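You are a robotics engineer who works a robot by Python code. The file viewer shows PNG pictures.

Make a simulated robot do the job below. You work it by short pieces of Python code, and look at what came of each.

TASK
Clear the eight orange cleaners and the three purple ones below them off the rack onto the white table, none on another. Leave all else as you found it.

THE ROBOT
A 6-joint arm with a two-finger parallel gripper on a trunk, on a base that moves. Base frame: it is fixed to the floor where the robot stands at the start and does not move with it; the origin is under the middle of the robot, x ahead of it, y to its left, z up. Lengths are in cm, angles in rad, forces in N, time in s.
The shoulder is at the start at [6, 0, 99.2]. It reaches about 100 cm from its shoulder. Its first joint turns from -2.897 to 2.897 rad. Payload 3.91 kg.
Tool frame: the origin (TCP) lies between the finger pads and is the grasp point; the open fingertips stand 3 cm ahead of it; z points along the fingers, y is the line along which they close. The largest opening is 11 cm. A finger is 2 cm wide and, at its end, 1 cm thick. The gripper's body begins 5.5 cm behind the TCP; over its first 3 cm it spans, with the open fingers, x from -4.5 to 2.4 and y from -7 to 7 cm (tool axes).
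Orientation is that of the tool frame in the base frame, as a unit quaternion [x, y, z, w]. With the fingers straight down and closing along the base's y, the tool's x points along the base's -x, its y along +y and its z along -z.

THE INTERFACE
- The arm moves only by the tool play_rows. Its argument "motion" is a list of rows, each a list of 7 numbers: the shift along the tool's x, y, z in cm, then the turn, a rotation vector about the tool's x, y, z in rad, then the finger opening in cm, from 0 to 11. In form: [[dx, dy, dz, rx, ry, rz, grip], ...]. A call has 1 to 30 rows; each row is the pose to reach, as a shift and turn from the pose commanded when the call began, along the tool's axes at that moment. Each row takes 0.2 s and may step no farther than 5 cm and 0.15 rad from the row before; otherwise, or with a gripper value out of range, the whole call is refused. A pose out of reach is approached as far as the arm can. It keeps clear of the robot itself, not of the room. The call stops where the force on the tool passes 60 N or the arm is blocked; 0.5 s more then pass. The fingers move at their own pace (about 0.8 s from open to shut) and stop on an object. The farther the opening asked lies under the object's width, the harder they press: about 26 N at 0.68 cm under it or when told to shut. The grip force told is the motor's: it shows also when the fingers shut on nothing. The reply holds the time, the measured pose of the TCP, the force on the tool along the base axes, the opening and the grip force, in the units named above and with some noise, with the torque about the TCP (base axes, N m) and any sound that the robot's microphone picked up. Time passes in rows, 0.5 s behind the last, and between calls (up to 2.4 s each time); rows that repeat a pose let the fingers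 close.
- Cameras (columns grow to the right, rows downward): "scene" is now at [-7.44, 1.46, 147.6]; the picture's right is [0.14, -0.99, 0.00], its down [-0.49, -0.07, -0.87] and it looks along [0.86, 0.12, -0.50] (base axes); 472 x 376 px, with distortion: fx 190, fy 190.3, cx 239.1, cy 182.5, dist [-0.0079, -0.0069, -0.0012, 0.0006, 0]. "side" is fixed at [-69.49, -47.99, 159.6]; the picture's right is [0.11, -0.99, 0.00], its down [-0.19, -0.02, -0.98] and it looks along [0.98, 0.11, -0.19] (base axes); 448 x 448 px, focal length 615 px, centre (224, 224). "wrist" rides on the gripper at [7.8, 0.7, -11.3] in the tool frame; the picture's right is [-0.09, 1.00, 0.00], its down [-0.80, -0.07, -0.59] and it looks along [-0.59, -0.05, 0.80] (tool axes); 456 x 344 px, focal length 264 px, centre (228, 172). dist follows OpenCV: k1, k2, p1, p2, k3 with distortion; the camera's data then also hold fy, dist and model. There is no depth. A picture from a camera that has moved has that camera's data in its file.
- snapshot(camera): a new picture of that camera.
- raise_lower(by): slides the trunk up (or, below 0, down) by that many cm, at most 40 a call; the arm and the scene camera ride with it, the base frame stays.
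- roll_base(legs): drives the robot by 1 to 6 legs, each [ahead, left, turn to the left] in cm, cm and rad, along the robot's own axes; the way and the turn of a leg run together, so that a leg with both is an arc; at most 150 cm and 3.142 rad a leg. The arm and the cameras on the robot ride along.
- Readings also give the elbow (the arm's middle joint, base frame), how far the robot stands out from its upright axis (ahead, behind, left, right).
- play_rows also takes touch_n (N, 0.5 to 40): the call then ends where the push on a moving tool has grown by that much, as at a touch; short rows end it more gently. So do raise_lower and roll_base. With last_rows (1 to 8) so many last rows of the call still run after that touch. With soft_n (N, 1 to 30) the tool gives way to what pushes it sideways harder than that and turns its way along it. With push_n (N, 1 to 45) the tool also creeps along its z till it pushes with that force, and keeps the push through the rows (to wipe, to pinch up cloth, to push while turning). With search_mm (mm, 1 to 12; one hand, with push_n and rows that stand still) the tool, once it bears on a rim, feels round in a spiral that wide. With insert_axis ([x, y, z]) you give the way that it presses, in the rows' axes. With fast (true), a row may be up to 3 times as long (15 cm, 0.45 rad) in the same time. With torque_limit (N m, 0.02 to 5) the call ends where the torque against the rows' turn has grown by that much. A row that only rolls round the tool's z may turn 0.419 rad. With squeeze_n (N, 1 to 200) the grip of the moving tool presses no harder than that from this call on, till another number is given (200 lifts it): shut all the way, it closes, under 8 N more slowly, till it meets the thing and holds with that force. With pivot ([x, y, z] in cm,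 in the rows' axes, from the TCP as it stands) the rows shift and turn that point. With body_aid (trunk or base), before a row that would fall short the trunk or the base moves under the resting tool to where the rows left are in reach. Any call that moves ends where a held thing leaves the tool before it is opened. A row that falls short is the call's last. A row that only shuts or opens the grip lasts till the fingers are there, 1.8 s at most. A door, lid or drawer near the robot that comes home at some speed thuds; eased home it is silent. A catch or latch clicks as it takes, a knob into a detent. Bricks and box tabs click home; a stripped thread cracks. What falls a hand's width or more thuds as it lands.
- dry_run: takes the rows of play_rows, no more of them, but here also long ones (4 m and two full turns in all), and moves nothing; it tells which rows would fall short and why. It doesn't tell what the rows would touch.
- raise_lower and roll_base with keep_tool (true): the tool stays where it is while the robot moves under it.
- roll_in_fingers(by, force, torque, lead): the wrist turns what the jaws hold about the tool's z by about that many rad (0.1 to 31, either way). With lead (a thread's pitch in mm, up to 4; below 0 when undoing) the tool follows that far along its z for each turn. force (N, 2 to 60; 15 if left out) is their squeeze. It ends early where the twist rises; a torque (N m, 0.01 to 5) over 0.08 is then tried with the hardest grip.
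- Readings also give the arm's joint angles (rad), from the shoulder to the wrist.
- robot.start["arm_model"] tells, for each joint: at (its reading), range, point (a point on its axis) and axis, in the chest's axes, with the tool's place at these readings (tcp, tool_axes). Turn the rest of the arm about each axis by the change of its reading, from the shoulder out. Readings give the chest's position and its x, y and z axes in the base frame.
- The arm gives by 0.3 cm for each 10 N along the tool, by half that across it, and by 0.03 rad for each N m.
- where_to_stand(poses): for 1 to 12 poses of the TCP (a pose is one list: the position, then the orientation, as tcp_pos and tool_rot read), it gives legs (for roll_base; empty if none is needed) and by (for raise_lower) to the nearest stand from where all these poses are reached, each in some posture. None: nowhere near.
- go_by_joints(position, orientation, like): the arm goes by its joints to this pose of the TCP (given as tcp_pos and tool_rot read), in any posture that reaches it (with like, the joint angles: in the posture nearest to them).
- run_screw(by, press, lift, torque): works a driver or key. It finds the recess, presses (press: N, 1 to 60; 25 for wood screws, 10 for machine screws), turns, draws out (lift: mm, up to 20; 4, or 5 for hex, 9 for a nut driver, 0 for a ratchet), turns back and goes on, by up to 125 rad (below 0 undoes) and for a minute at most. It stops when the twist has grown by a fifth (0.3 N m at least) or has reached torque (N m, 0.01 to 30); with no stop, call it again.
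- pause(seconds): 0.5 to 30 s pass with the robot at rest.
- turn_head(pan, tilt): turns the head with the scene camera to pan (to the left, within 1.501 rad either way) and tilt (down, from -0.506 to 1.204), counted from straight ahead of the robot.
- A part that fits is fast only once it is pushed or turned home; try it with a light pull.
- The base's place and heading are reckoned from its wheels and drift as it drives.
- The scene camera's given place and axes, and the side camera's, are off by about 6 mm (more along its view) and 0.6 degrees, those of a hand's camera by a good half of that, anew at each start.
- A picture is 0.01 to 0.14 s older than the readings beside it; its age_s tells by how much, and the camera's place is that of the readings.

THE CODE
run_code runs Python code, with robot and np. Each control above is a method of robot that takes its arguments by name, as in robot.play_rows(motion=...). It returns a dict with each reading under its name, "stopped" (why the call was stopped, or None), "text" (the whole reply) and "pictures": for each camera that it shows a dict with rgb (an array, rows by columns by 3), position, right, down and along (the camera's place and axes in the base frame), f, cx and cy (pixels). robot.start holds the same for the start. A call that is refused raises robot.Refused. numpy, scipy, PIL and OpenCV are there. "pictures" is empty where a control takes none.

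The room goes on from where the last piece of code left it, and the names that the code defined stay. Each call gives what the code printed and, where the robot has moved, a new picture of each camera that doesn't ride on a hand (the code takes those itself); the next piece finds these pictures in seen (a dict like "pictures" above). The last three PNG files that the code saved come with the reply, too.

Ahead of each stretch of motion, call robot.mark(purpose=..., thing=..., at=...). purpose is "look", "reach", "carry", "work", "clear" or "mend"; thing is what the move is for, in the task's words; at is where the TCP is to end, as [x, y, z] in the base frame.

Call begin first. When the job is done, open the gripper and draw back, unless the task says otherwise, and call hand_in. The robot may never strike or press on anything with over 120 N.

Request:
begin()

```text
The code runs in /workdir/runs/start0.
time: 0.0
tcp_pos: [43.07, 25.36, 99.94]
tool_rot: [0.001, 1.0, 0.0, 0.001]
force: [-0.1, -0.8, -0.5]
moment: [0.03, -0.01, 0.02]
finger_gap: 10.97
grip_force: 0.0
joint angles: [-0.744, 0.44, 0.0, 1.567, -0.002, 1.133, 0.745]
elbow: [16.16, 9.27, 140.3]
trunk travel left (down, up): [-40.7, 13.3]
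robot x, y, heading: [-0.17, -0.12, 0.002]
stands out: [48.1, 28.0, 35.7, 28.0]
chest position: [0.05, 0.1, 99.23]
chest axes: [[1.0, 0.0, -0.0006], [0.0, 1.0, -0.0009], [0.0006, 0.0009, 1.0]]
head pan, tilt: [0.14, 0.52]
at 0 s; pictures: scene, side
```

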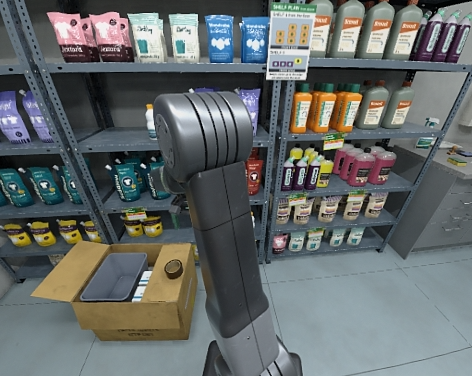

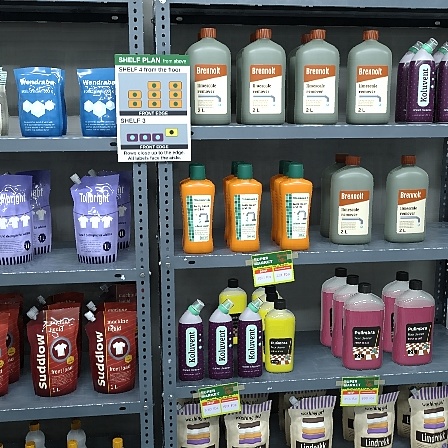

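```python
import json
from PIL import Image
s=robot.start
for k,v in s.items():
    if k!='pictures': print(k, v)
for k,p in s['pictures'].items():
    print(k,{a:b for a,b in p.items() if a!='rgb'})
def sv(p,name,sc=3,box=None):
    im=Image.fromarray(np.asarray(p['rgb'] if isinstance(p,dict) else p).astype(np.uint8))
    if box: im=im.crop(box)
    im=im.resize((int(im.width*sc),int(im.height*sc)),Image.BICUBIC); im.save(name)
sv(s['pictures']['scene'],'a.png'); sv(s['pictures']['side'],'b.png')
```

```text
stopped None
text time: 0.0
tcp_pos: [43.07, 25.36, 99.94]
tool_rot: [0.001, 1.0, 0.0, 0.001]
force: [-0.1, -0.8, -0.5]
moment: [0.03, -0.01, 0.02]
finger_gap: 10.97
grip_force: 0.0
joint angles: [-0.744, 0.44, 0.0, 1.567, -0.002, 1.133, 0.745]
elbow: [16.16, 9.27, 140.3]
trunk travel left (down, up): [-40.7, 13.3]
robot x, y, heading: [-0.17, -0.12, 0.002]
stands out: [48.1, 28.0, 35.7, 28.0]
chest position: [0.05, 0.1, 99.23]
chest axes: [[1.0, 0.0, -0.0006], [0.0, 1.0, -0.0009], [0.0006, 0.0009, 1.0]]
head pan, tilt: [0.14, 0.52]
time 0.0
tcp_pos [43.07, 25.36, 99.94]
tool_rot [0.001, 1.0, 0.0, 0.001]
force [-0.1, -0.8, -0.5]
moment [0.03, -0.01, 0.02]
finger_gap 10.97
grip_force 0.0
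joint angles [-0.744, 0.44, 0.0, 1.567, -0.002, 1.133, 0.745]
elbow [16.16, 9.27, 140.3]
trunk travel left (down, up) [-40.7, 13.3]
robot x, y, heading [-0.17, -0.12, 0.002]
stands out [48.1, 28.0, 35.7, 28.0]
chest position [0.05, 0.1, 99.23]
chest axes [[1.0, 0.0, -0.0006], [0.0, 1.0, -0.0009], [0.0006, 0.0009, 1.0]]
head pan, tilt [0.14, 0.52]
arm_model {'at': [-0.74334, 0.43982, 0.0, 1.56696, -0.00105, 1.13359, 0.74526], 'range': [[-2.86234, 2.86234], [-1.46608, 2.05949], [0.0, 0.0], [0.03491, 2.6529], [-2.86234, 2.86234], [-2.00713, 2.00713], [-3.00197, 3.00197]], 'point': [[5.95, -0.07, -17.98], [5.94, -0.09, 0.02], [9.98, 3.62, 11.69], [16.07, 9.21, 41.07], [22.21, 14.85, 31.68], [42.96, 25.09, 21.37], [42.97, 25.1, 14.37]], 'axis': [[0.0006, 0.0009, -1.0], [-0.6768, 0.7362, 0.0003], [0.0, 0.0, 0.0], [-0.6768, 0.7362, 0.0003], [0.6675, 0.6138, -0.4214], [-0.6771, 0.7359, -0.0007], [0.0021, 0.001, -1.0]], 'slides': [False, False, False, False, False, False, False], 'tcp': [43.0, 25.11, 0.87], 'tool_axes': [[-1.0, 0.0014, -0.0021], [0.0014, 1.0, 0.001], [0.0021, 0.001, -1.0]]}
scene {'position': array([ -7.44,   1.46, 147.6 ]), 'right': array([ 1.388e-01, -9.903e-01,  8.000e-04]), 'down': array([-0.4928, -0.0698, -0.8674]), 'along': array([ 0.859 ,  0.12  , -0.4977]), 'f': 190.0, 'cx': 239.1, 'cy': 182.5, 'fy': 190.3, 'dist': array([-0.0079, -0.0069, -0.0012,  0.0006,  0.    ]), 'model': 'radial', 'age_s': 0.02}
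wrist {'position': array([ 35.23,  25.99, 111.22]), 'right': array([ 0.0903,  0.9959, -0.001 ]), 'down': array([ 0.8017, -0.0721,  0.5934]), 'along': array([ 0.5909, -0.0543, -0.8049]), 'f': 264.2, 'cx': 228.0, 'cy': 172.0, 'age_s': 0.026}
side {'position': array([-69.49, -47.99, 159.6 ]), 'right': array([ 0.1144, -0.9934,  0.    ]), 'down': array([-0.1864, -0.0215, -0.9822]), 'along': array([ 0.9758,  0.1124, -0.1877]), 'f': 615.4, 'cx': 224.0, 'cy': 224.0, 'age_s': 0.043}
at 0 s; pictures: a.png, b.png
```

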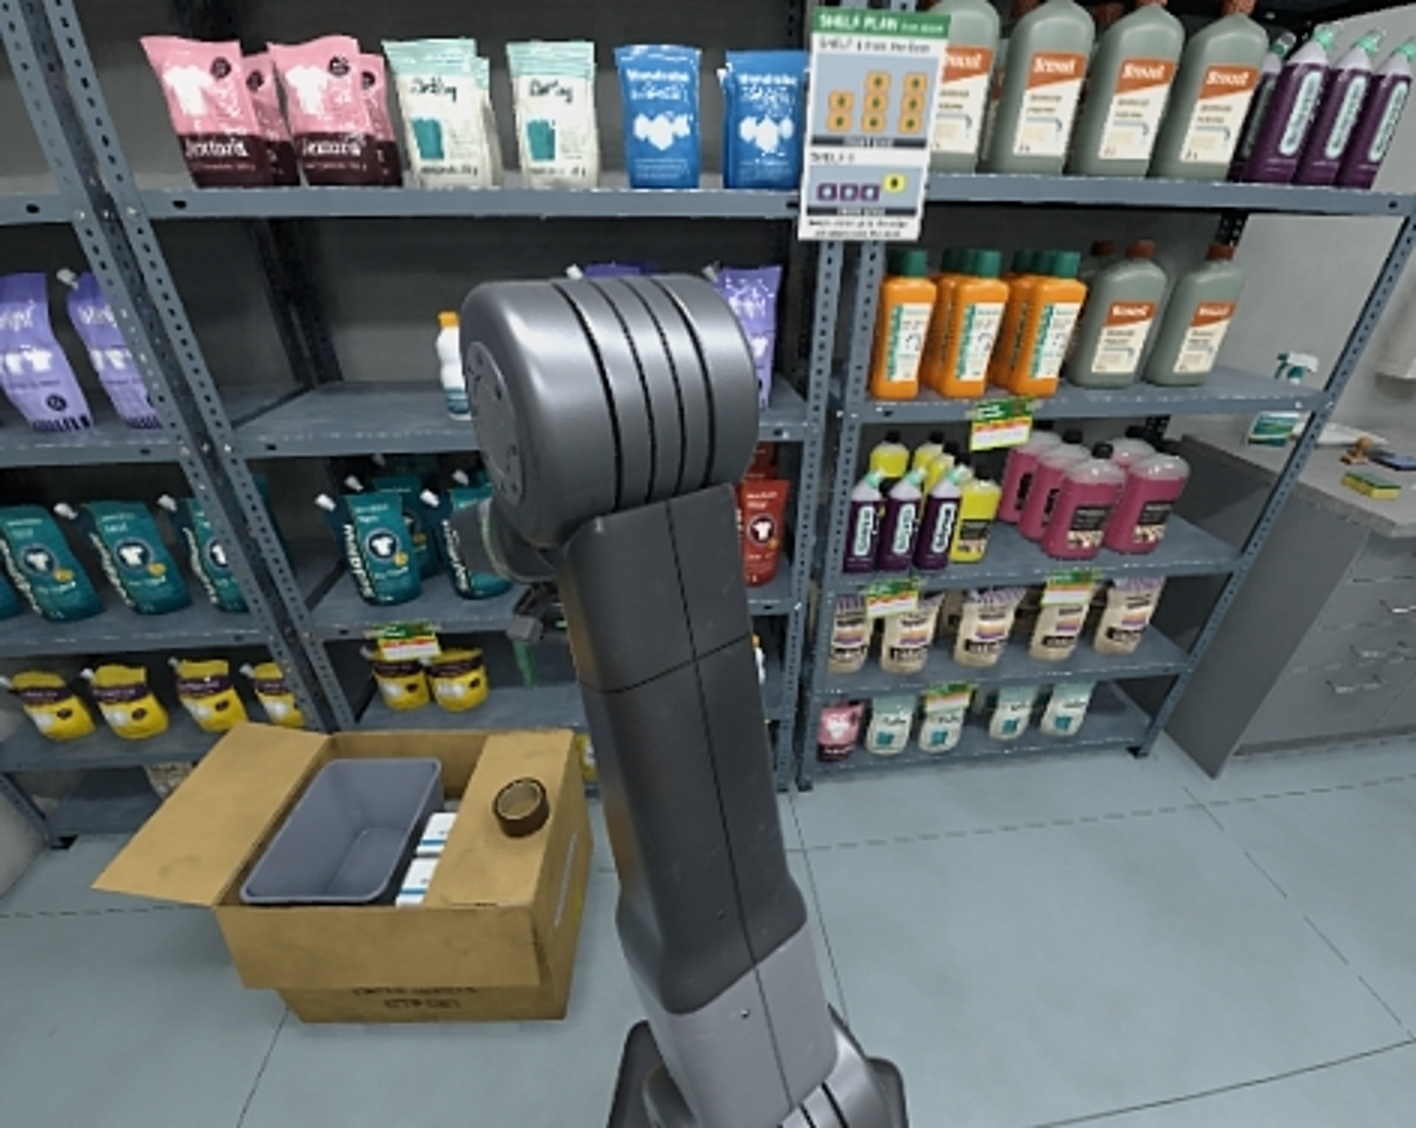

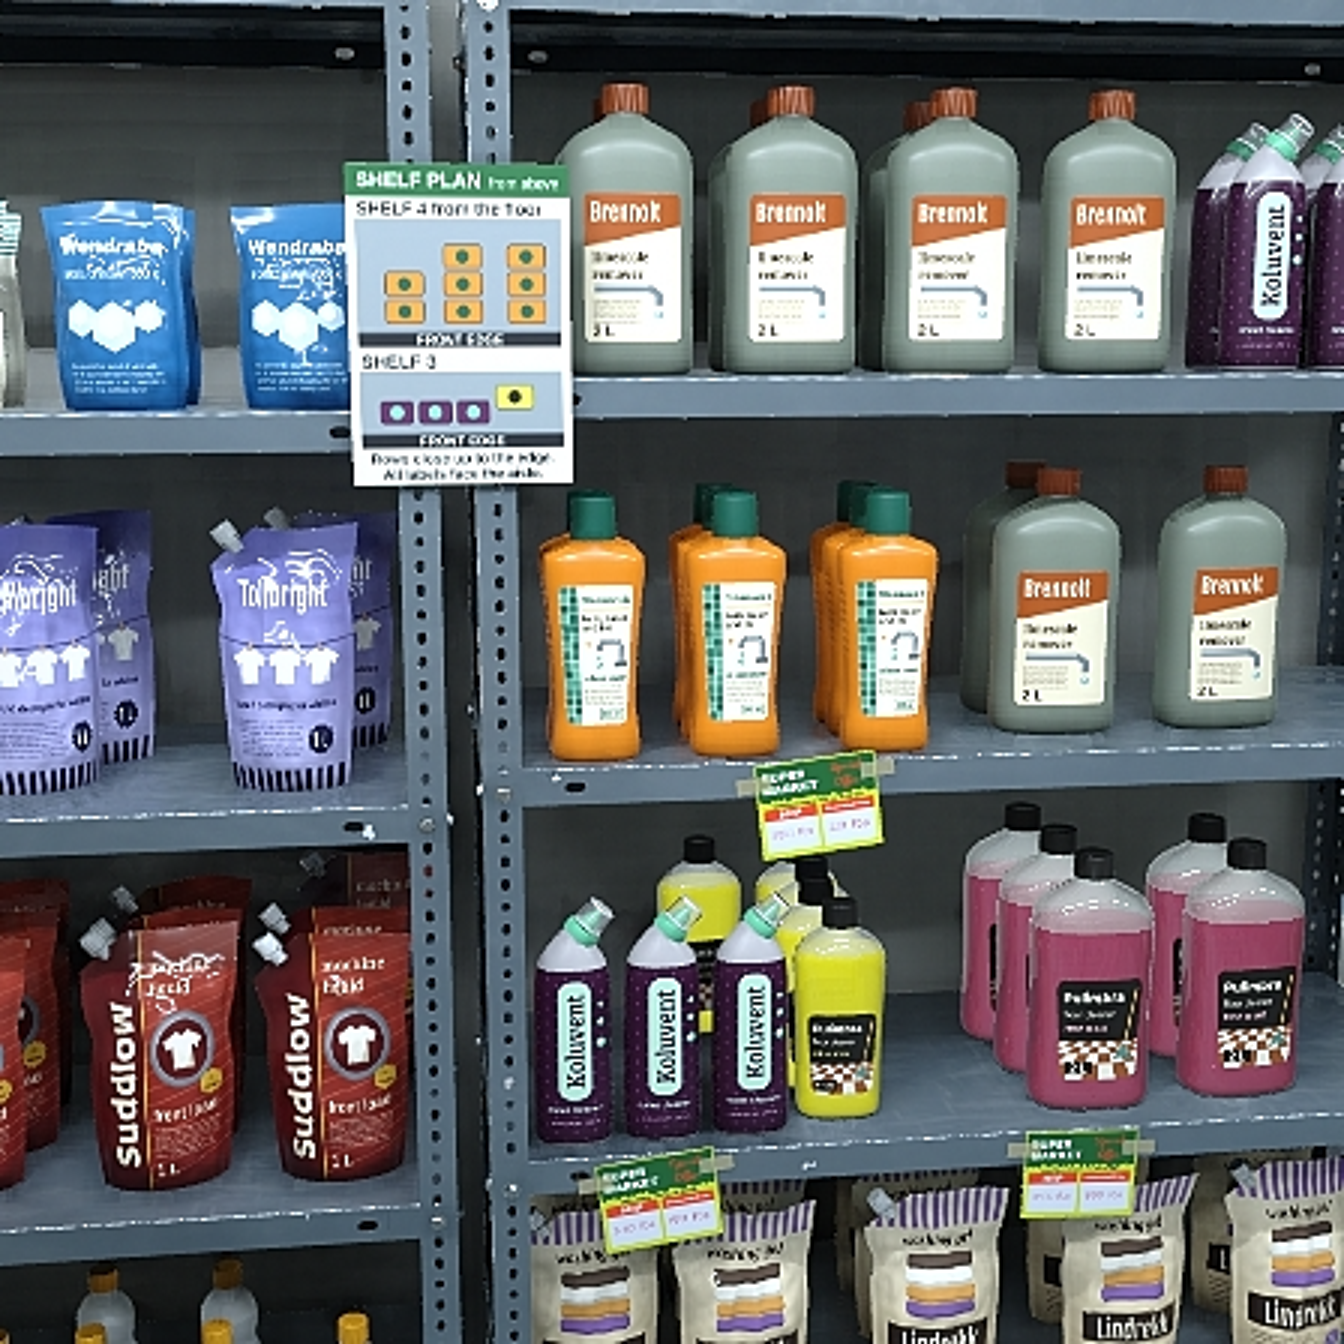

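```python
sv(s['pictures']['wrist'],'w.png',2)
robot.mark(purpose='look',thing='white table',at=s['tcp_pos'])
r=robot.turn_head(pan=-1.0,tilt=0.52)
print(r['text'])
p1=robot.snapshot(camera='scene')['pictures']['scene']
sv(p1,'a.png')
```

```text
time: 1.8
tcp_pos: [43.05, 25.33, 99.98]
tool_rot: [0.001, 1.0, -0.001, 0.0]
force: [0.0, -0.1, -0.4]
moment: [0.02, 0.02, 0.03]
finger_gap: 10.97
grip_force: 0.1
joint angles: [-0.744, 0.44, 0.0, 1.567, -0.002, 1.136, 0.745]
elbow: [16.18, 9.04, 140.23]
trunk travel left (down, up): [-40.7, 13.3]
robot x, y, heading: [-0.17, -0.12, 0.002]
stands out: [48.1, 28.0, 35.7, 28.0]
chest position: [0.05, 0.09, 99.23]
chest axes: [[1.0, 0.0, -0.0006], [0.0, 1.0, -0.0008], [0.0006, 0.0008, 1.0]]
head pan, tilt: [-1.0, 0.52]
at 2 s; pictures: scene, side, w.png, a.png
```

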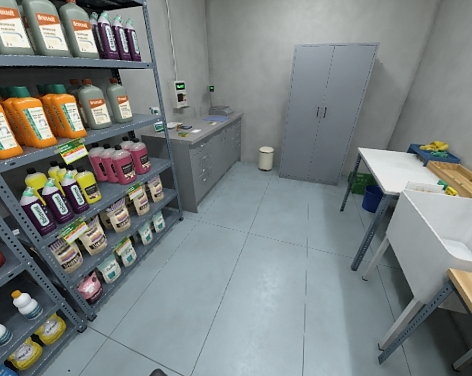

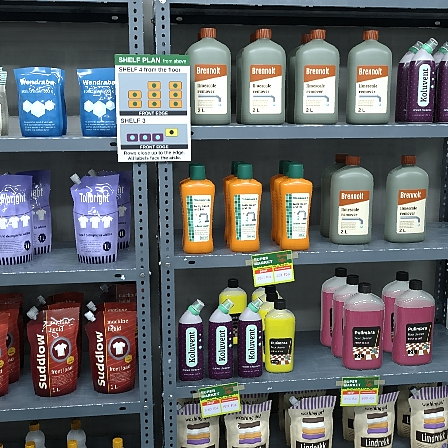

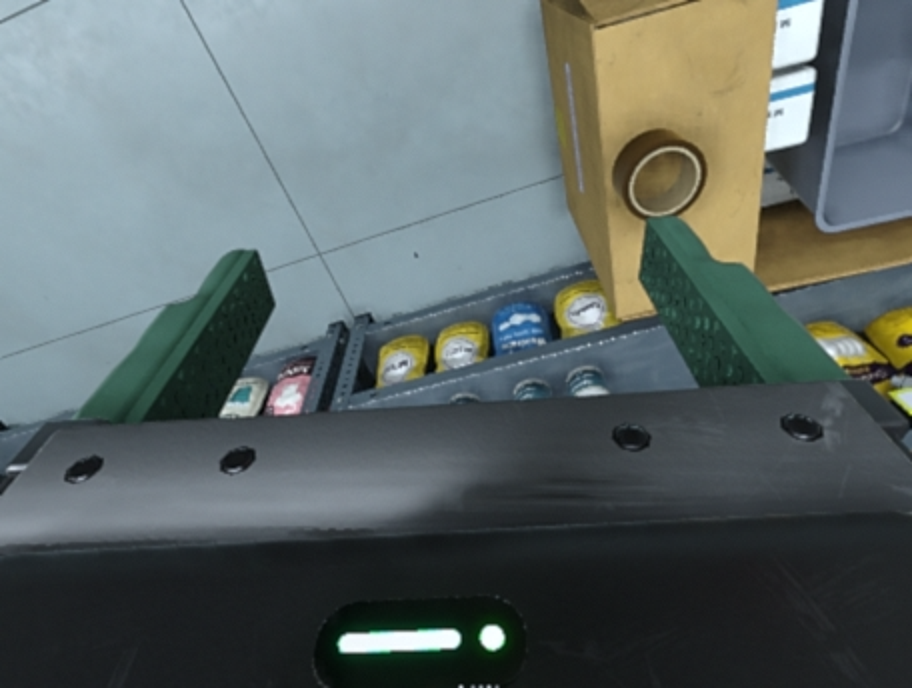

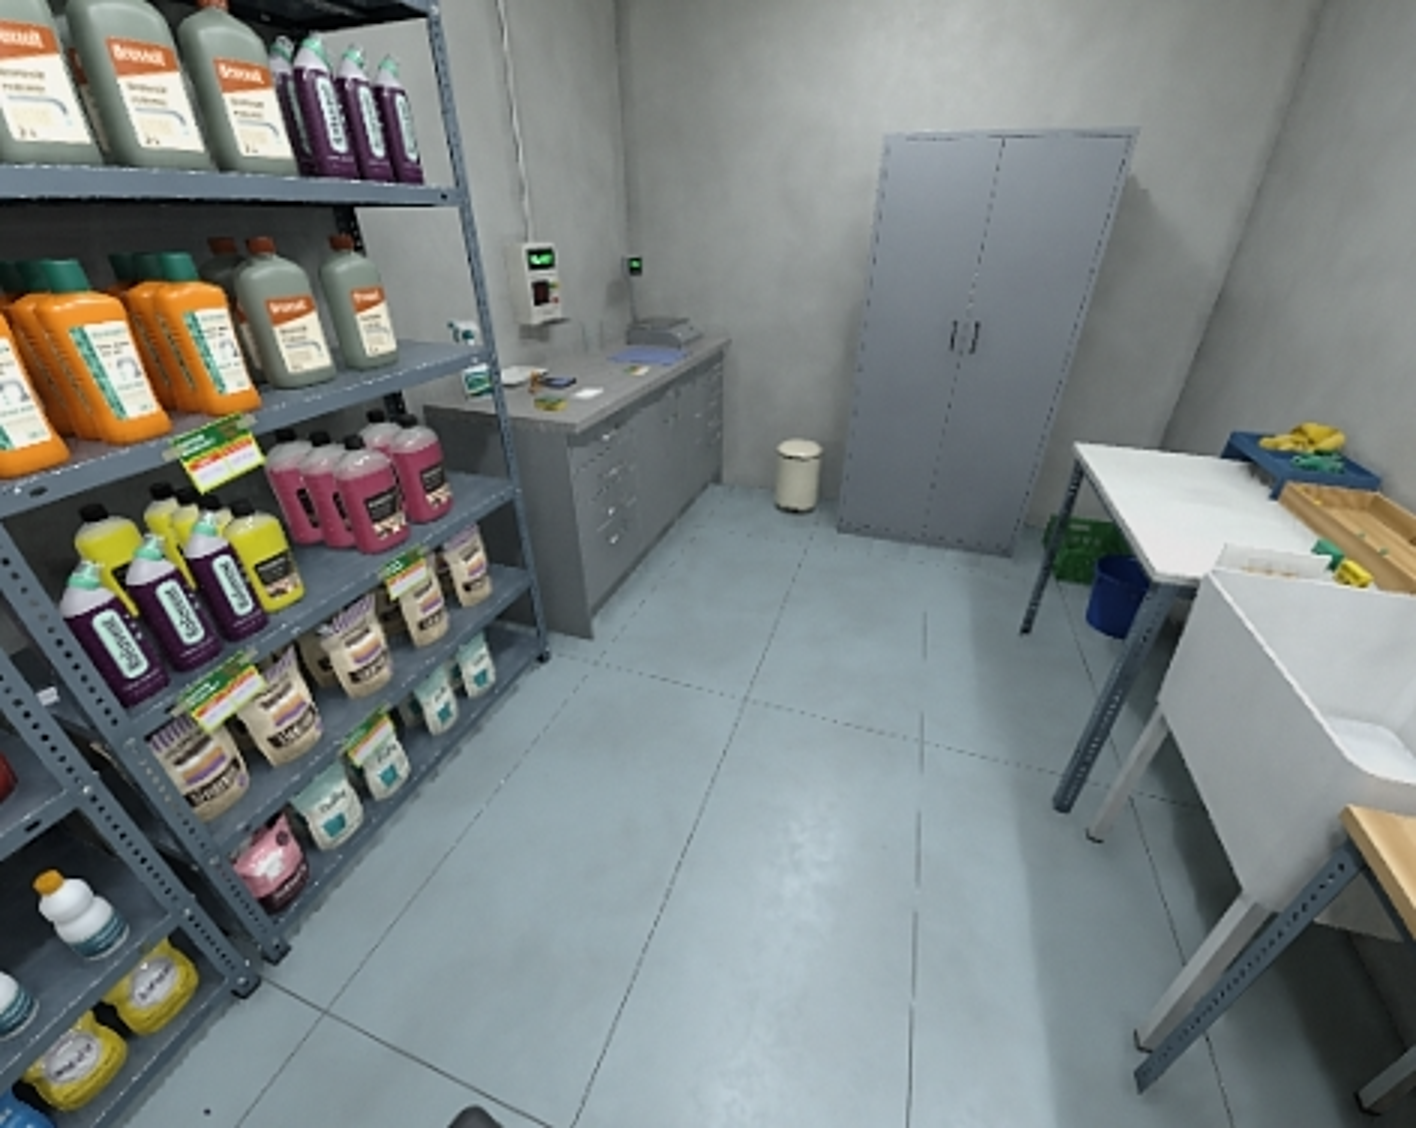

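```python
import cv2
from scipy.spatial.transform import Rotation as Rot
np.set_printoptions(precision=2,suppress=True,linewidth=150)
def ray(p,u,v):
    K=np.array([[p['f'],0,p['cx']],[0,p.get('fy',p['f']),p['cy']],[0,0,1.]])
    d=np.array(p.get('dist',np.zeros(5)),float)
    x,y=cv2.undistortPoints(np.array([[[u,v]]],float),K,d)[0,0]
    v=x*np.array(p['right'])+y*np.array(p['down'])+np.array(p['along'])
    return np.array(p['position'],float),v/np.linalg.norm(v)
def onz(p,u,v,z):
    o,d=ray(p,u,v); return o+d*(z-o[2])/d[2]
def proj(p,X):
    X=np.atleast_2d(np.array(X,float))-p['position']
    c=np.stack([X@p['right'],X@p['down'],X@p['along']],1)
    K=np.array([[p['f'],0,p['cx']],[0,p.get('fy',p['f']),p['cy']],[0,0,1.]])
    d=np.array(p.get('dist',np.zeros(5)),float)
    return cv2.projectPoints(c,np.zeros(3),np.zeros(3),K,d)[0][:,0]
def tri(*obs):
    A=np.zeros((3,3));b=np.zeros(3);rs=[]
    for p,u,v in obs:
        o,d=ray(p,u,v);M=np.eye(3)-np.outer(d,d);A+=M;b+=M@o;rs.append((o,M))
    X=np.linalg.solve(A,b)
    return X,[round(float(np.linalg.norm(M@(X-o))),2) for o,M in rs]
p0=s['pictures']['scene'];ps=s['pictures']['side']
print({k:v for k,v in p1.items() if k!='rgb'})
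for n,(u,v) in dict(rackL=(275,960),rackR=(543,662),rack0=(247,995),tleg1=(1062,810),tleg2=(1025,633),sink1=(1093,840),sink2=(1140,1048),wood=(1140,1090),cab=(590,638),lock=(838,532),lock2=(1012,556)).items():
    print(n,onz(p1,u/3,v/3,0))
for n,(u,v) in dict(rackL=(803,790),rackR=(1143,757),box1=(565,1020),box2=(303,1022)).items():
    print(n,onz(p0,u/3,v/3,0))
print('cap1',tri((p0,909/3,253/3),(ps,591/3,493/3)))
print('cap2',tri((p0,985/3,253/3),(ps,735/3,492/3),(p1,58/3,262/3)))
print('cap3',tri((p0,1065/3,253/3),(ps,887/3,491/3),(p1,172/3,254/3)))
print('pur1',tri((p0,875/3,473/3),(ps,599/3,903/3),(p1,88/3,563/3)))
print('pur3',tri((p0,960/3,468/3),(ps,777/3,900/3),(p1,208/3,514/3)))
r=robot.turn_head(pan=-1.5,tilt=0.52)
p2=robot.snapshot(camera='scene')['pictures']['scene']
sv(p2,'a.png')
```

```text
{'position': array([-11.75,  -7.91, 147.61]), 'right': array([-0.84, -0.54,  0.  ]), 'down': array([-0.27,  0.42, -0.87]), 'along': array([ 0.47, -0.73, -0.5 ]), 'f': 190.0, 'cx': 239.1, 'cy': 182.5, 'fy': 190.3, 'dist': array([-0.01, -0.01, -0.  ,  0.  ,  0.  ]), 'model': 'radial', 'age_s': 0.052}
rackL [109.66  -6.95   0.  ]
rackR [ 136.05 -113.61    0.  ]
rack0 [107.2    0.11   0.  ]
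tleg1 [ -39.41 -150.13    0.  ]
tleg2 [ -18.14 -233.99    0.  ]
sink1 [ -47.69 -144.26    0.  ]
sink2 [-59.5  -96.26   0.  ]
wood [-59.72 -88.23   0.  ]
cab [ 131.06 -134.26    0.  ]
lock [  81.2  -275.13    0.  ]
lock2 [  -3.38 -298.83    0.  ]
rackL [106.57  -8.57   0.  ]
rackR [ 133.24 -116.      0.  ]
box1 [41.66 41.18  0.  ]
box2 [32.46 96.67  0.  ]
cap1 (array([118.79, -17.88, 142.11]), [0.12, 0.12])
cap2 (array([121.17, -32.48, 142.59]), [0.32, 0.57, 0.86])
cap3 (array([124.33, -48.08, 142.61]), [0.26, 0.61, 0.87])
pur1 (array([121.15, -17.97,  97.24]), [0.97, 0.11, 1.06])
pur3 (array([124.13, -37.23,  97.83]), [0.48, 0.57, 1.02])
at 3 s; pictures: scene, side, a.png
```

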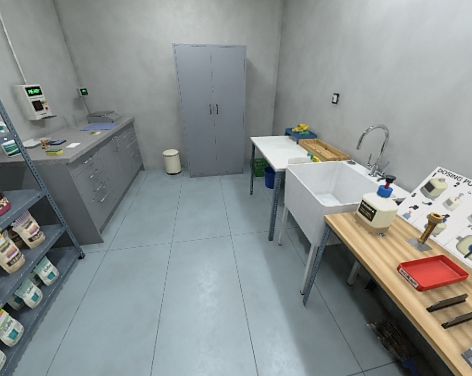

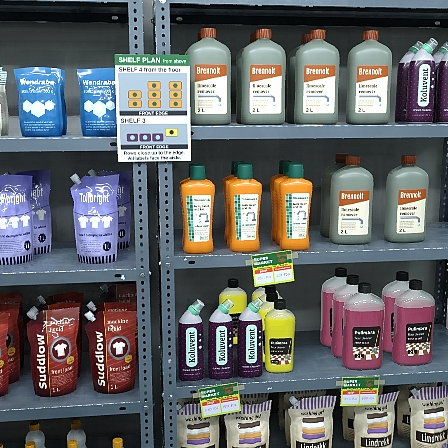

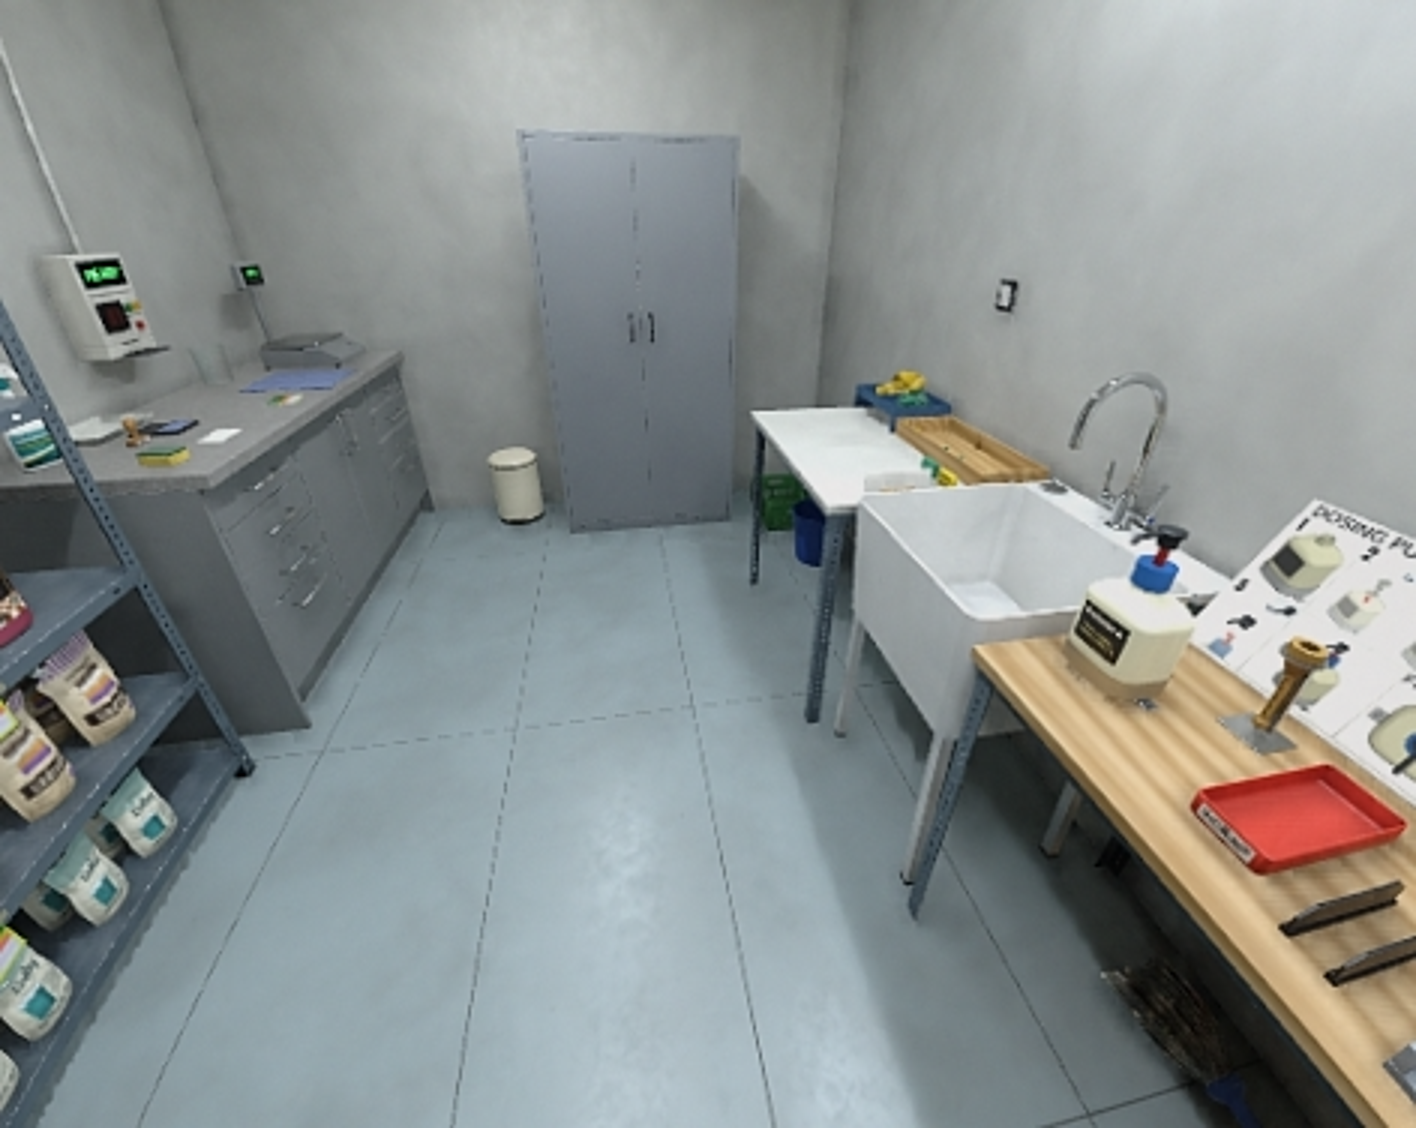

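```python
def avg(cam,n=6):
    ps_=[robot.snapshot(camera=cam)['pictures'][cam] for i in range(n)]
    p=dict(ps_[-1]); p['rgb']=np.mean([q['rgb'].astype(float) for q in ps_],0)
    for k in ['position','right','down','along']: p[k]=np.mean([q[k] for q in ps_],0)
    return p
p2=avg('scene'); ps=avg('side')
sv(p2,'a.png',9,(235,110,365,250))
sv(ps,'b.png',6,(160,120,340,270))
sv(ps,'c.png',6,(160,250,340,420))
for n,(u,v) in dict(tleg1=(812,722),tleg2=(754,584),rackR=(245,775)).items():
    print(n,onz(p2,u/3,v/3,0))
for z in [70,75,80,85]:
    print(z,[onz(p2,u/3,v/3,z)[:2] for u,v in [(826,507),(751,412),(855,407),(922,458)]])
```

```text
tleg1 [ -38.39 -150.08    0.  ]
tleg2 [ -17.28 -233.81    0.  ]
rackR [ 137.99 -114.54    0.  ]
70 [array([ -38.53, -172.74]), array([ -12.92, -273.37]), array([ -62.71, -285.39]), array([ -78.71, -218.34])]
75 [array([ -37.1 , -162.22]), array([ -13.14, -256.37]), array([ -59.72, -267.61]), array([ -74.69, -204.88])]
80 [array([ -35.66, -151.7 ]), array([ -13.35, -239.36]), array([ -56.72, -249.83]), array([ -70.66, -191.42])]
85 [array([ -34.22, -141.17]), array([ -13.56, -222.36]), array([ -53.73, -232.06]), array([ -66.64, -177.96])]
at 3 s; pictures: a.png, b.png, c.png
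```

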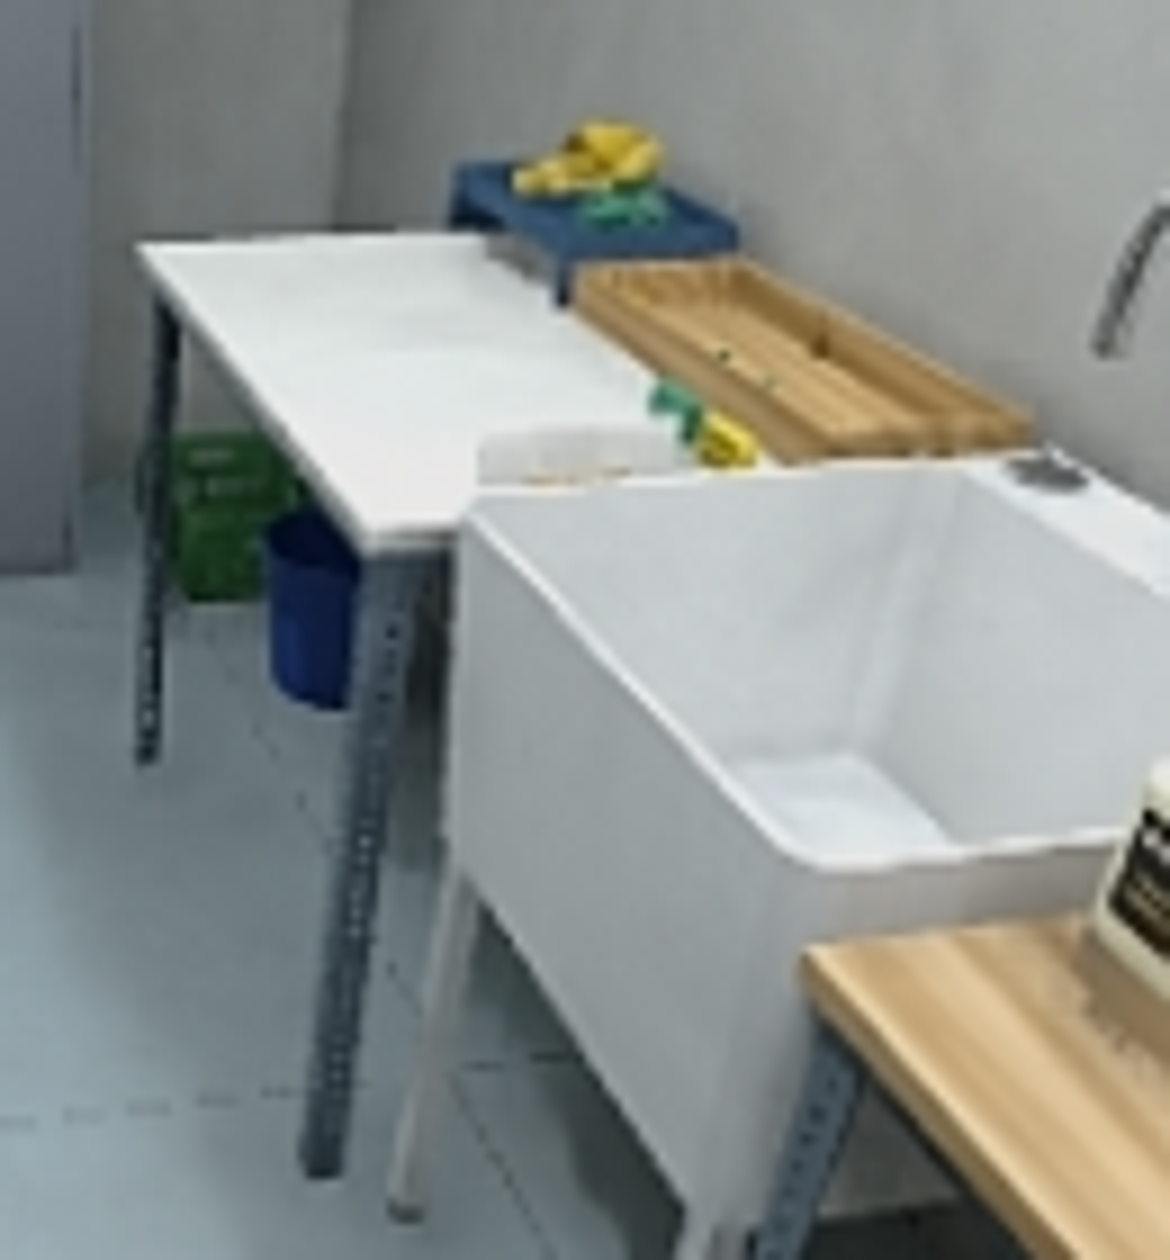

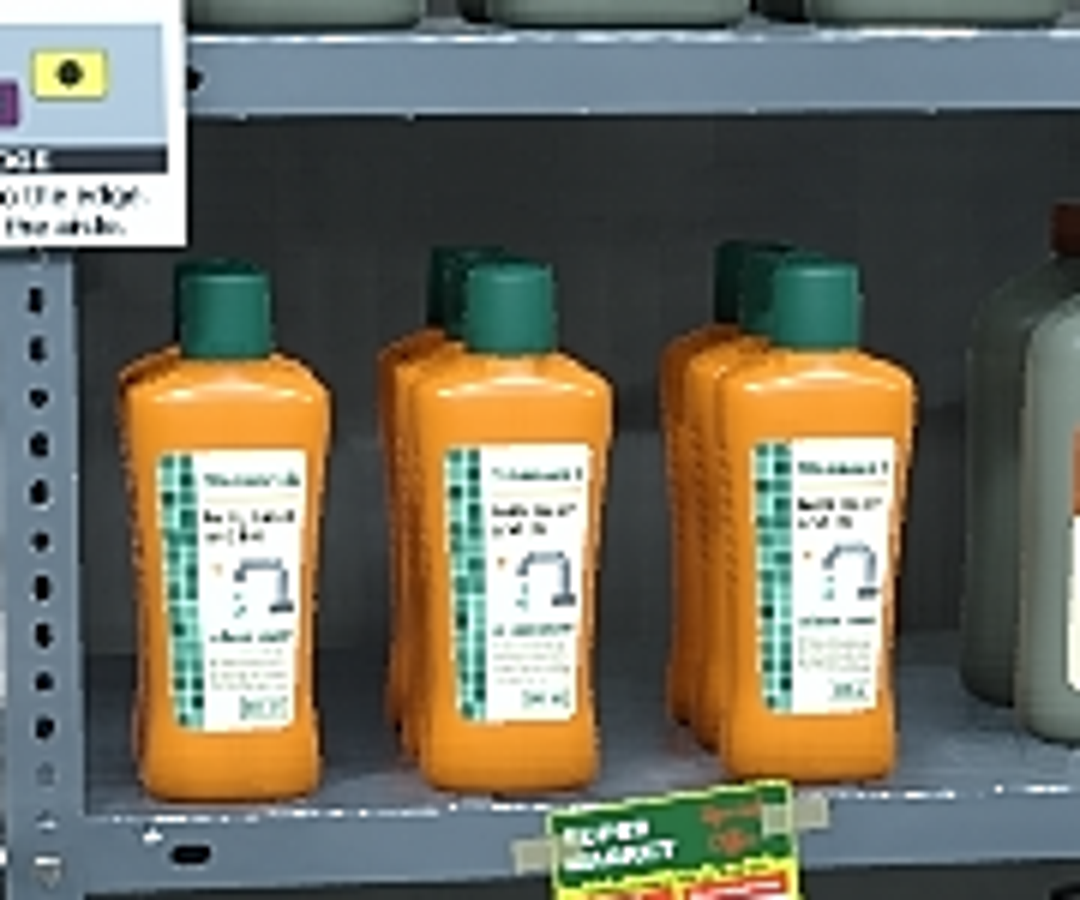

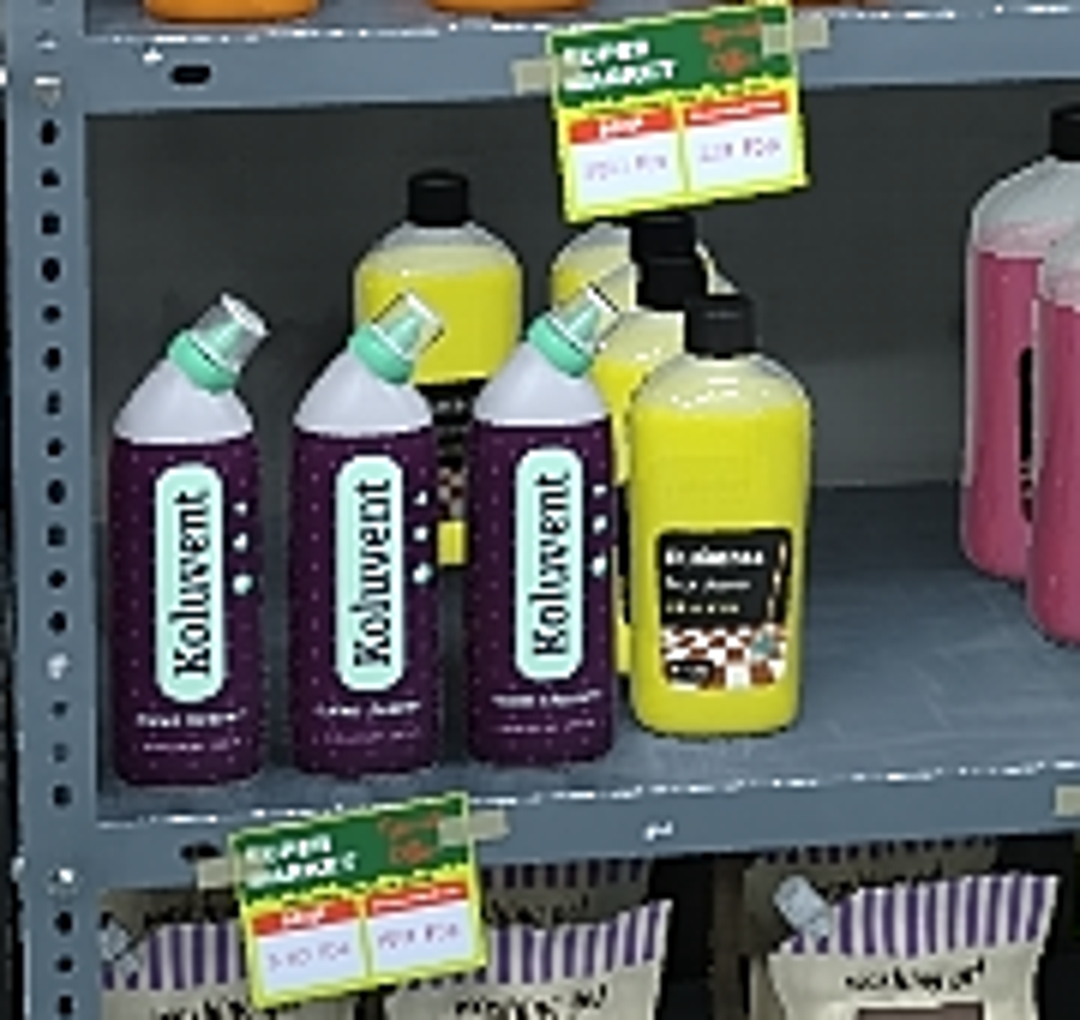

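```python
from scipy.optimize import least_squares
AM=s['arm_model']
def fk(q,all=False):
    R=np.eye(3);t=np.zeros(3);pts=[]
    for i in range(7):
        a=np.array(AM['axis'][i]);p=np.array(AM['point'][i]);pts.append(R@p+t)
        if np.linalg.norm(a)<.5: continue
        Ri=Rot.from_rotvec(a/np.linalg.norm(a)*(q[i]-AM['at'][i])).as_matrix()
        t=R@(p-Ri@p)+t;R=R@Ri
    P=R@np.array(AM['tcp'])+t;RR=R@np.array(AM['tool_axes']).T
    return (P,RR,pts) if all else (P,RR)
def ik(P,R,q0):
    idx=[0,1,3,4,5,6]
    def f(x):
        q=np.zeros(7);q[idx]=x;p,r=fk(q)
        return np.r_[p-P,30*Rot.from_matrix(r@R.T).as_rotvec()]
    o=least_squares(f,np.array(q0)[idx]);q=np.zeros(7);q[idx]=o.x
    return q,np.linalg.norm(o.fun)
def Rz(a): return Rot.from_euler('z',a).as_matrix()
def Rtool(yaw,pitch=0):  # fingers level (pitch: down), camera underneath
    return Rz(yaw)@Rot.from_euler('y',np.pi/2+pitch).as_matrix()
TH=0.247
def room(X): return Rz(-TH)@np.array(X,float)
def unroom(X): return Rz(TH)@np.array(X,float)
def onX(p,u,v,X):
    o,d=ray(p,u,v);o=room(o);d=room(d);return o+d*(X-o[0])/d[0]
for n,(u,v) in dict(s5top=(400,37),s5bot=(400,115),s4top=(400,808),s4bot=(400,878),postin=(80,600),sheet=(186,245)).items():
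    print(n,onX(ps,160+u/6-.5,120+v/6-.5,103.5))
for n,(u,v) in dict(capL=(180,310),capR=(272,310),captop=(226,266),capbot=(226,355),shL=(124,410),shR=(331,410),m_L=(132,520),m_R=(324,520),wL=(143,680),wR=(316,680),bot=(230,792),cap2=(511,310),cap3=(817,310)).items():
    print(n,onX(ps,160+u/6-.5,120+v/6-.5,108))
for n,(u,v) in dict(s3top=(600,790),postin=(93,600),tagb=(565,225),tagt=(790,2),tag2t=(466,793)).items():
    print(n,onX(ps,160+u/6-.5,250+v/6-.5,103.5))
for n,(u,v) in dict(p1L=(110,520),p1R=(262,520),p2L=(291,520),p2R=(438,520),p3L=(468,520),p3R=(616,520),sleevetop=(185,437),top=(228,293),bot=(190,772)).items():
    print(n,onX(ps,160+u/6-.5,250+v/6-.5,108))
A=-0.7
for rr in [48,55,70,85]:
  for dz in [30,18,-17,-27]:
    P=np.array([6,0,0])+Rz(A)@np.array([rr,-6.5,dz])
    q,e=ik(P,Rtool(A),[0.7,.4,0,1.5,0,-.6,0]);print(rr,dz,q,round(e,2),fk(q,True)[2][3])
```

```text
s5top [103.5  -54.49 154.  ]
s5bot [103.5  -54.5  150.18]
s4top [103.5  -54.52 114.93]
s4bot [103.5  -54.52 111.22]
postin [103.5  -38.31 126.17]
sheet [103.5  -43.82 143.88]
capL [108.   -43.83 140.2 ]
capR [108.   -48.53 140.14]
captop [108.   -46.2  142.41]
capbot [108.   -46.16 137.87]
shL [108.   -40.92 135.13]
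shR [108.   -51.55 134.95]
m_L [108.   -41.26 129.45]
m_R [108.   -51.17 129.24]
wL [108.   -41.72 121.06]
wR [108.   -50.72 120.81]
bot [108.   -46.18 114.97]
cap2 [108.   -60.88 139.97]
cap3 [108.   -77.01 139.75]
s3top [103.5  -65.42  72.41]
postin [103.5  -38.35  84.72]
tagb [103.5  -63.21 104.09]
tagt [103.5  -74.98 115.66]
tag2t [103.5  -58.12  72.69]
p1L [108.   -39.54  87.34]
p1R [108.   -47.68  86.93]
p2L [108.   -49.25  86.85]
p2R [108.   -57.23  86.44]
p3L [108.   -58.87  86.36]
p3R [108.   -67.02  85.94]
sleevetop [108.   -43.59  91.8 ]
top [108.   -45.95  99.7 ]
bot [108.   -43.67  72.71]
48 30 [ 0.69 -0.04  0.    1.83  0.03 -0.22 -0.03] 0.0 [ 0.85  4.09 42.81]
48 18 [ 0.7   0.15  0.    2.05  0.01 -0.63 -0.01] 0.0 [ 6.94 -0.98 43.29]
48 -17 [ 0.7   1.28  0.    2.07  0.   -1.78 -0.  ] 0.0 [ 36.4  -25.58  17.23]
48 -27 [ 0.7   1.55  0.    1.89  0.   -1.87 -0.  ] 0.0 [ 38.82 -27.61   5.92]
55 30 [ 0.7   0.13  0.    1.67  0.02 -0.23 -0.02] 0.0 [ 6.38 -0.52 43.31]
55 18 [ 0.7   0.29  0.    1.88  0.01 -0.6  -0.01] 0.0 [11.83 -5.07 42.62]
55 -17 [ 0.7   1.23  0.    1.89  0.   -1.55 -0.  ] 0.0 [ 35.72 -25.05  19.09]
55 -27 [ 0.7   1.49  0.    1.73  0.   -1.65 -0.  ] 0.0 [ 38.48 -27.36   8.47]
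70 30 [ 0.7   0.46  0.    1.27  0.02 -0.16 -0.02] 0.0 [17.2  -9.57 40.73]
70 18 [ 0.7   0.58  0.    1.45  0.01 -0.46 -0.01] 0.0 [ 20.9  -12.67  38.65]
70 -17 [ 0.7   1.26  0.    1.46  0.   -1.15 -0.  ] 0.0 [ 36.12 -25.43  17.93]
70 -27 [ 0.7   1.49  0.    1.32  0.   -1.24 -0.  ] 0.0 [ 38.42 -27.36   8.66]
85 30 [ 0.7   0.83  0.    0.69 -0.04  0.05  0.04] 0.0 [ 27.58 -18.28  32.8 ]
85 18 [ 0.7   0.9   0.    0.89  0.01 -0.22 -0.01] 0.0 [ 29.25 -19.68  30.79]
85 -17 [ 0.7   1.42  0.    0.91  0.   -0.76 -0.  ] 0.0 [ 37.92 -26.96  11.39]
85 -27 [ 0.7   1.63  0.    0.75  0.   -0.81 -0.  ] 0.0 [ 39.03 -27.89   2.49]
at 3 s; pictures: none, as the robot has not moved
```

```python
ST={}
def upd(r,show=True):
    global ST
    ST=r
    if show: print('t',r['time'],'stop',r['stopped'],'tcp',room(r['tcp_pos']),'F',r['force'],'M',r['moment'],'gap',r['finger_gap'],r['grip_force'],'base',base_room(r),'q',r['joint angles'],'chest z',r['chest position'][2],{k:v for k,v in r.items() if 'sound' in k or 'hear' in k})
    return r
def base_room(r):
    x,y,h=r['robot x, y, heading'];p=room([x,y,0]);return np.array([p[0],p[1],h-TH])
def wrap(a): return (a+np.pi)%(2*np.pi)-np.pi
def leg(a,b):
    th=b[2]-a[2];d=Rz(-a[2]-th/2)[:2,:2]@(np.array(b[:2])-a[:2])/np.sinc(th/2/np.pi)
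    return [float(d[0]),float(d[1]),float(th)]
def L(x): return [round(float(v),3) for v in x]
upd(robot.snapshot(camera='scene'))
robot.mark(purpose='reach',thing='orange cleaner',at=L(unroom([88,-77,128.5])))
upd(robot.turn_head(pan=-0.6,tilt=0.55))
upd(robot.raise_lower(by=12))
P=np.array([6,0,0])+Rz(A)@np.array([55,-6.5,128.5])
r=upd(robot.go_by_joints(position=L(P),orientation=list(Rot.from_matrix(Rtool(A)).as_quat()),like=[.7,.3,0,1.88,0,-.6,0]))
lg=leg(base_room(ST),[28,-74.4,0.7]);print(lg)
r=upd(robot.roll_base(legs=[lg]));print(r['text'])
pa=avg('scene');pw=avg('wrist');sv(pa,'a.png');sv(pw,'w.png',3)
```

```text
Traceback (most recent call last):
  File "code6", line 15, in <module>
    upd(robot.snapshot(camera='scene'))
    ~~~^^^^^^^^^^^^^^^^^^^^^^^^^^^^^^^^
  File "code6", line 6, in upd
    if show: print('t',r['time'],'stop',r['stopped'],'tcp',room(r['tcp_pos']),'F',r['force'],'M',r['moment'],'gap',r['finger_gap'],r['grip_force'],'base',base_room(r),'q',r['joint angles'],'chest z',r['chest position'][2],{k:v for k,v in r.items() if 'sound' in k or 'hear' in k})
                       ~^^^^^^^^
KeyError: 'time'
at 3 s; pictures: none, as the robot has not moved
```

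```python
robot.mark(purpose='reach',thing='orange cleaner',at=L(unroom([88,-77,128.5])))
upd(robot.turn_head(pan=-0.6,tilt=0.55))
upd(robot.raise_lower(by=12))
P=np.array([6,0,0])+Rz(A)@np.array([55,-6.5,128.5])
r=upd(robot.go_by_joints(position=L(P),orientation=[float(v) for v in Rot.from_matrix(Rtool(A)).as_quat()],like=[.7,.3,0,1.88,0,-.6,0]))
lg=leg(base_room(ST),[28,-74.4,0.7]);print(lg)
r=upd(robot.roll_base(legs=[lg]));print(r['text'])
pa=avg('scene');pw=avg('wrist');sv(pa,'a.png');sv(pw,'w.png',3)
```

```text
t 4.7 stop None tcp [47.94 14.04 99.98] F [-0.1, -0.1, 1.0] M [0.0, -0.01, 0.02] gap 10.97 0.0 base [-0.19 -0.07 -0.24] q [-0.744, 0.44, 0.0, 1.567, -0.002, 1.136, 0.745] chest z 99.23 {}
t 6.7 stop None tcp [ 47.96  14.06 111.86] F [-0.6, 0.2, -0.4] M [-0.01, 0.02, 0.02] gap 10.97 0.0 base [-0.19 -0.07 -0.24] q [-0.744, 0.442, 0.0, 1.566, -0.002, 1.134, 0.745] chest z 111.1 {}
t 11.2 stop None tcp [ 32.71 -49.92 128.41] F [0.9, -0.3, -0.1] M [-0.02, 0.02, -0.01] gap 10.97 0.1 base [-0.19 -0.07 -0.24] q [0.696, 0.304, 0.0, 1.892, 0.003, -0.628, -0.005] chest z 111.09 {}
[11.113126131953491, -81.77820925691384, 0.945]
t 15.8 stop None tcp [ 87.5  -79.69 128.56] F [0.4, 0.0, -0.8] M [-0.03, 0.0, -0.02] gap 10.97 0.0 base [ 27.8  -75.82   0.67] q [0.696, 0.304, 0.0, 1.892, 0.005, -0.627, -0.005] chest z 111.2 {}
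time: 15.8
tcp_pos: [104.33, -55.88, 128.56]
tool_rot: [-0.079, 0.702, 0.078, 0.703]
force: [0.4, 0.0, -0.8]
moment: [-0.03, 0.0, -0.02]
finger_gap: 10.97
grip_force: 0.0
joint angles: [0.696, 0.304, 0.0, 1.892, 0.005, -0.627, -0.005]
elbow: [57.19, -59.68, 153.6]
trunk travel left (down, up): [-52.6, 1.4]
robot x, y, heading: [45.49, -66.72, 0.919]
stands out: [50.4, 28.0, 28.0, 47.2]
chest position: [45.76, -66.54, 111.2]
chest axes: [[0.6049, 0.7963, -0.0002], [-0.7963, 0.6049, 0.0004], [0.0005, -0.0001, 1.0]]
head pan, tilt: [-0.599, 0.55]
cut short: leg 1
at 16 s; pictures: scene, side, a.png, w.png
```

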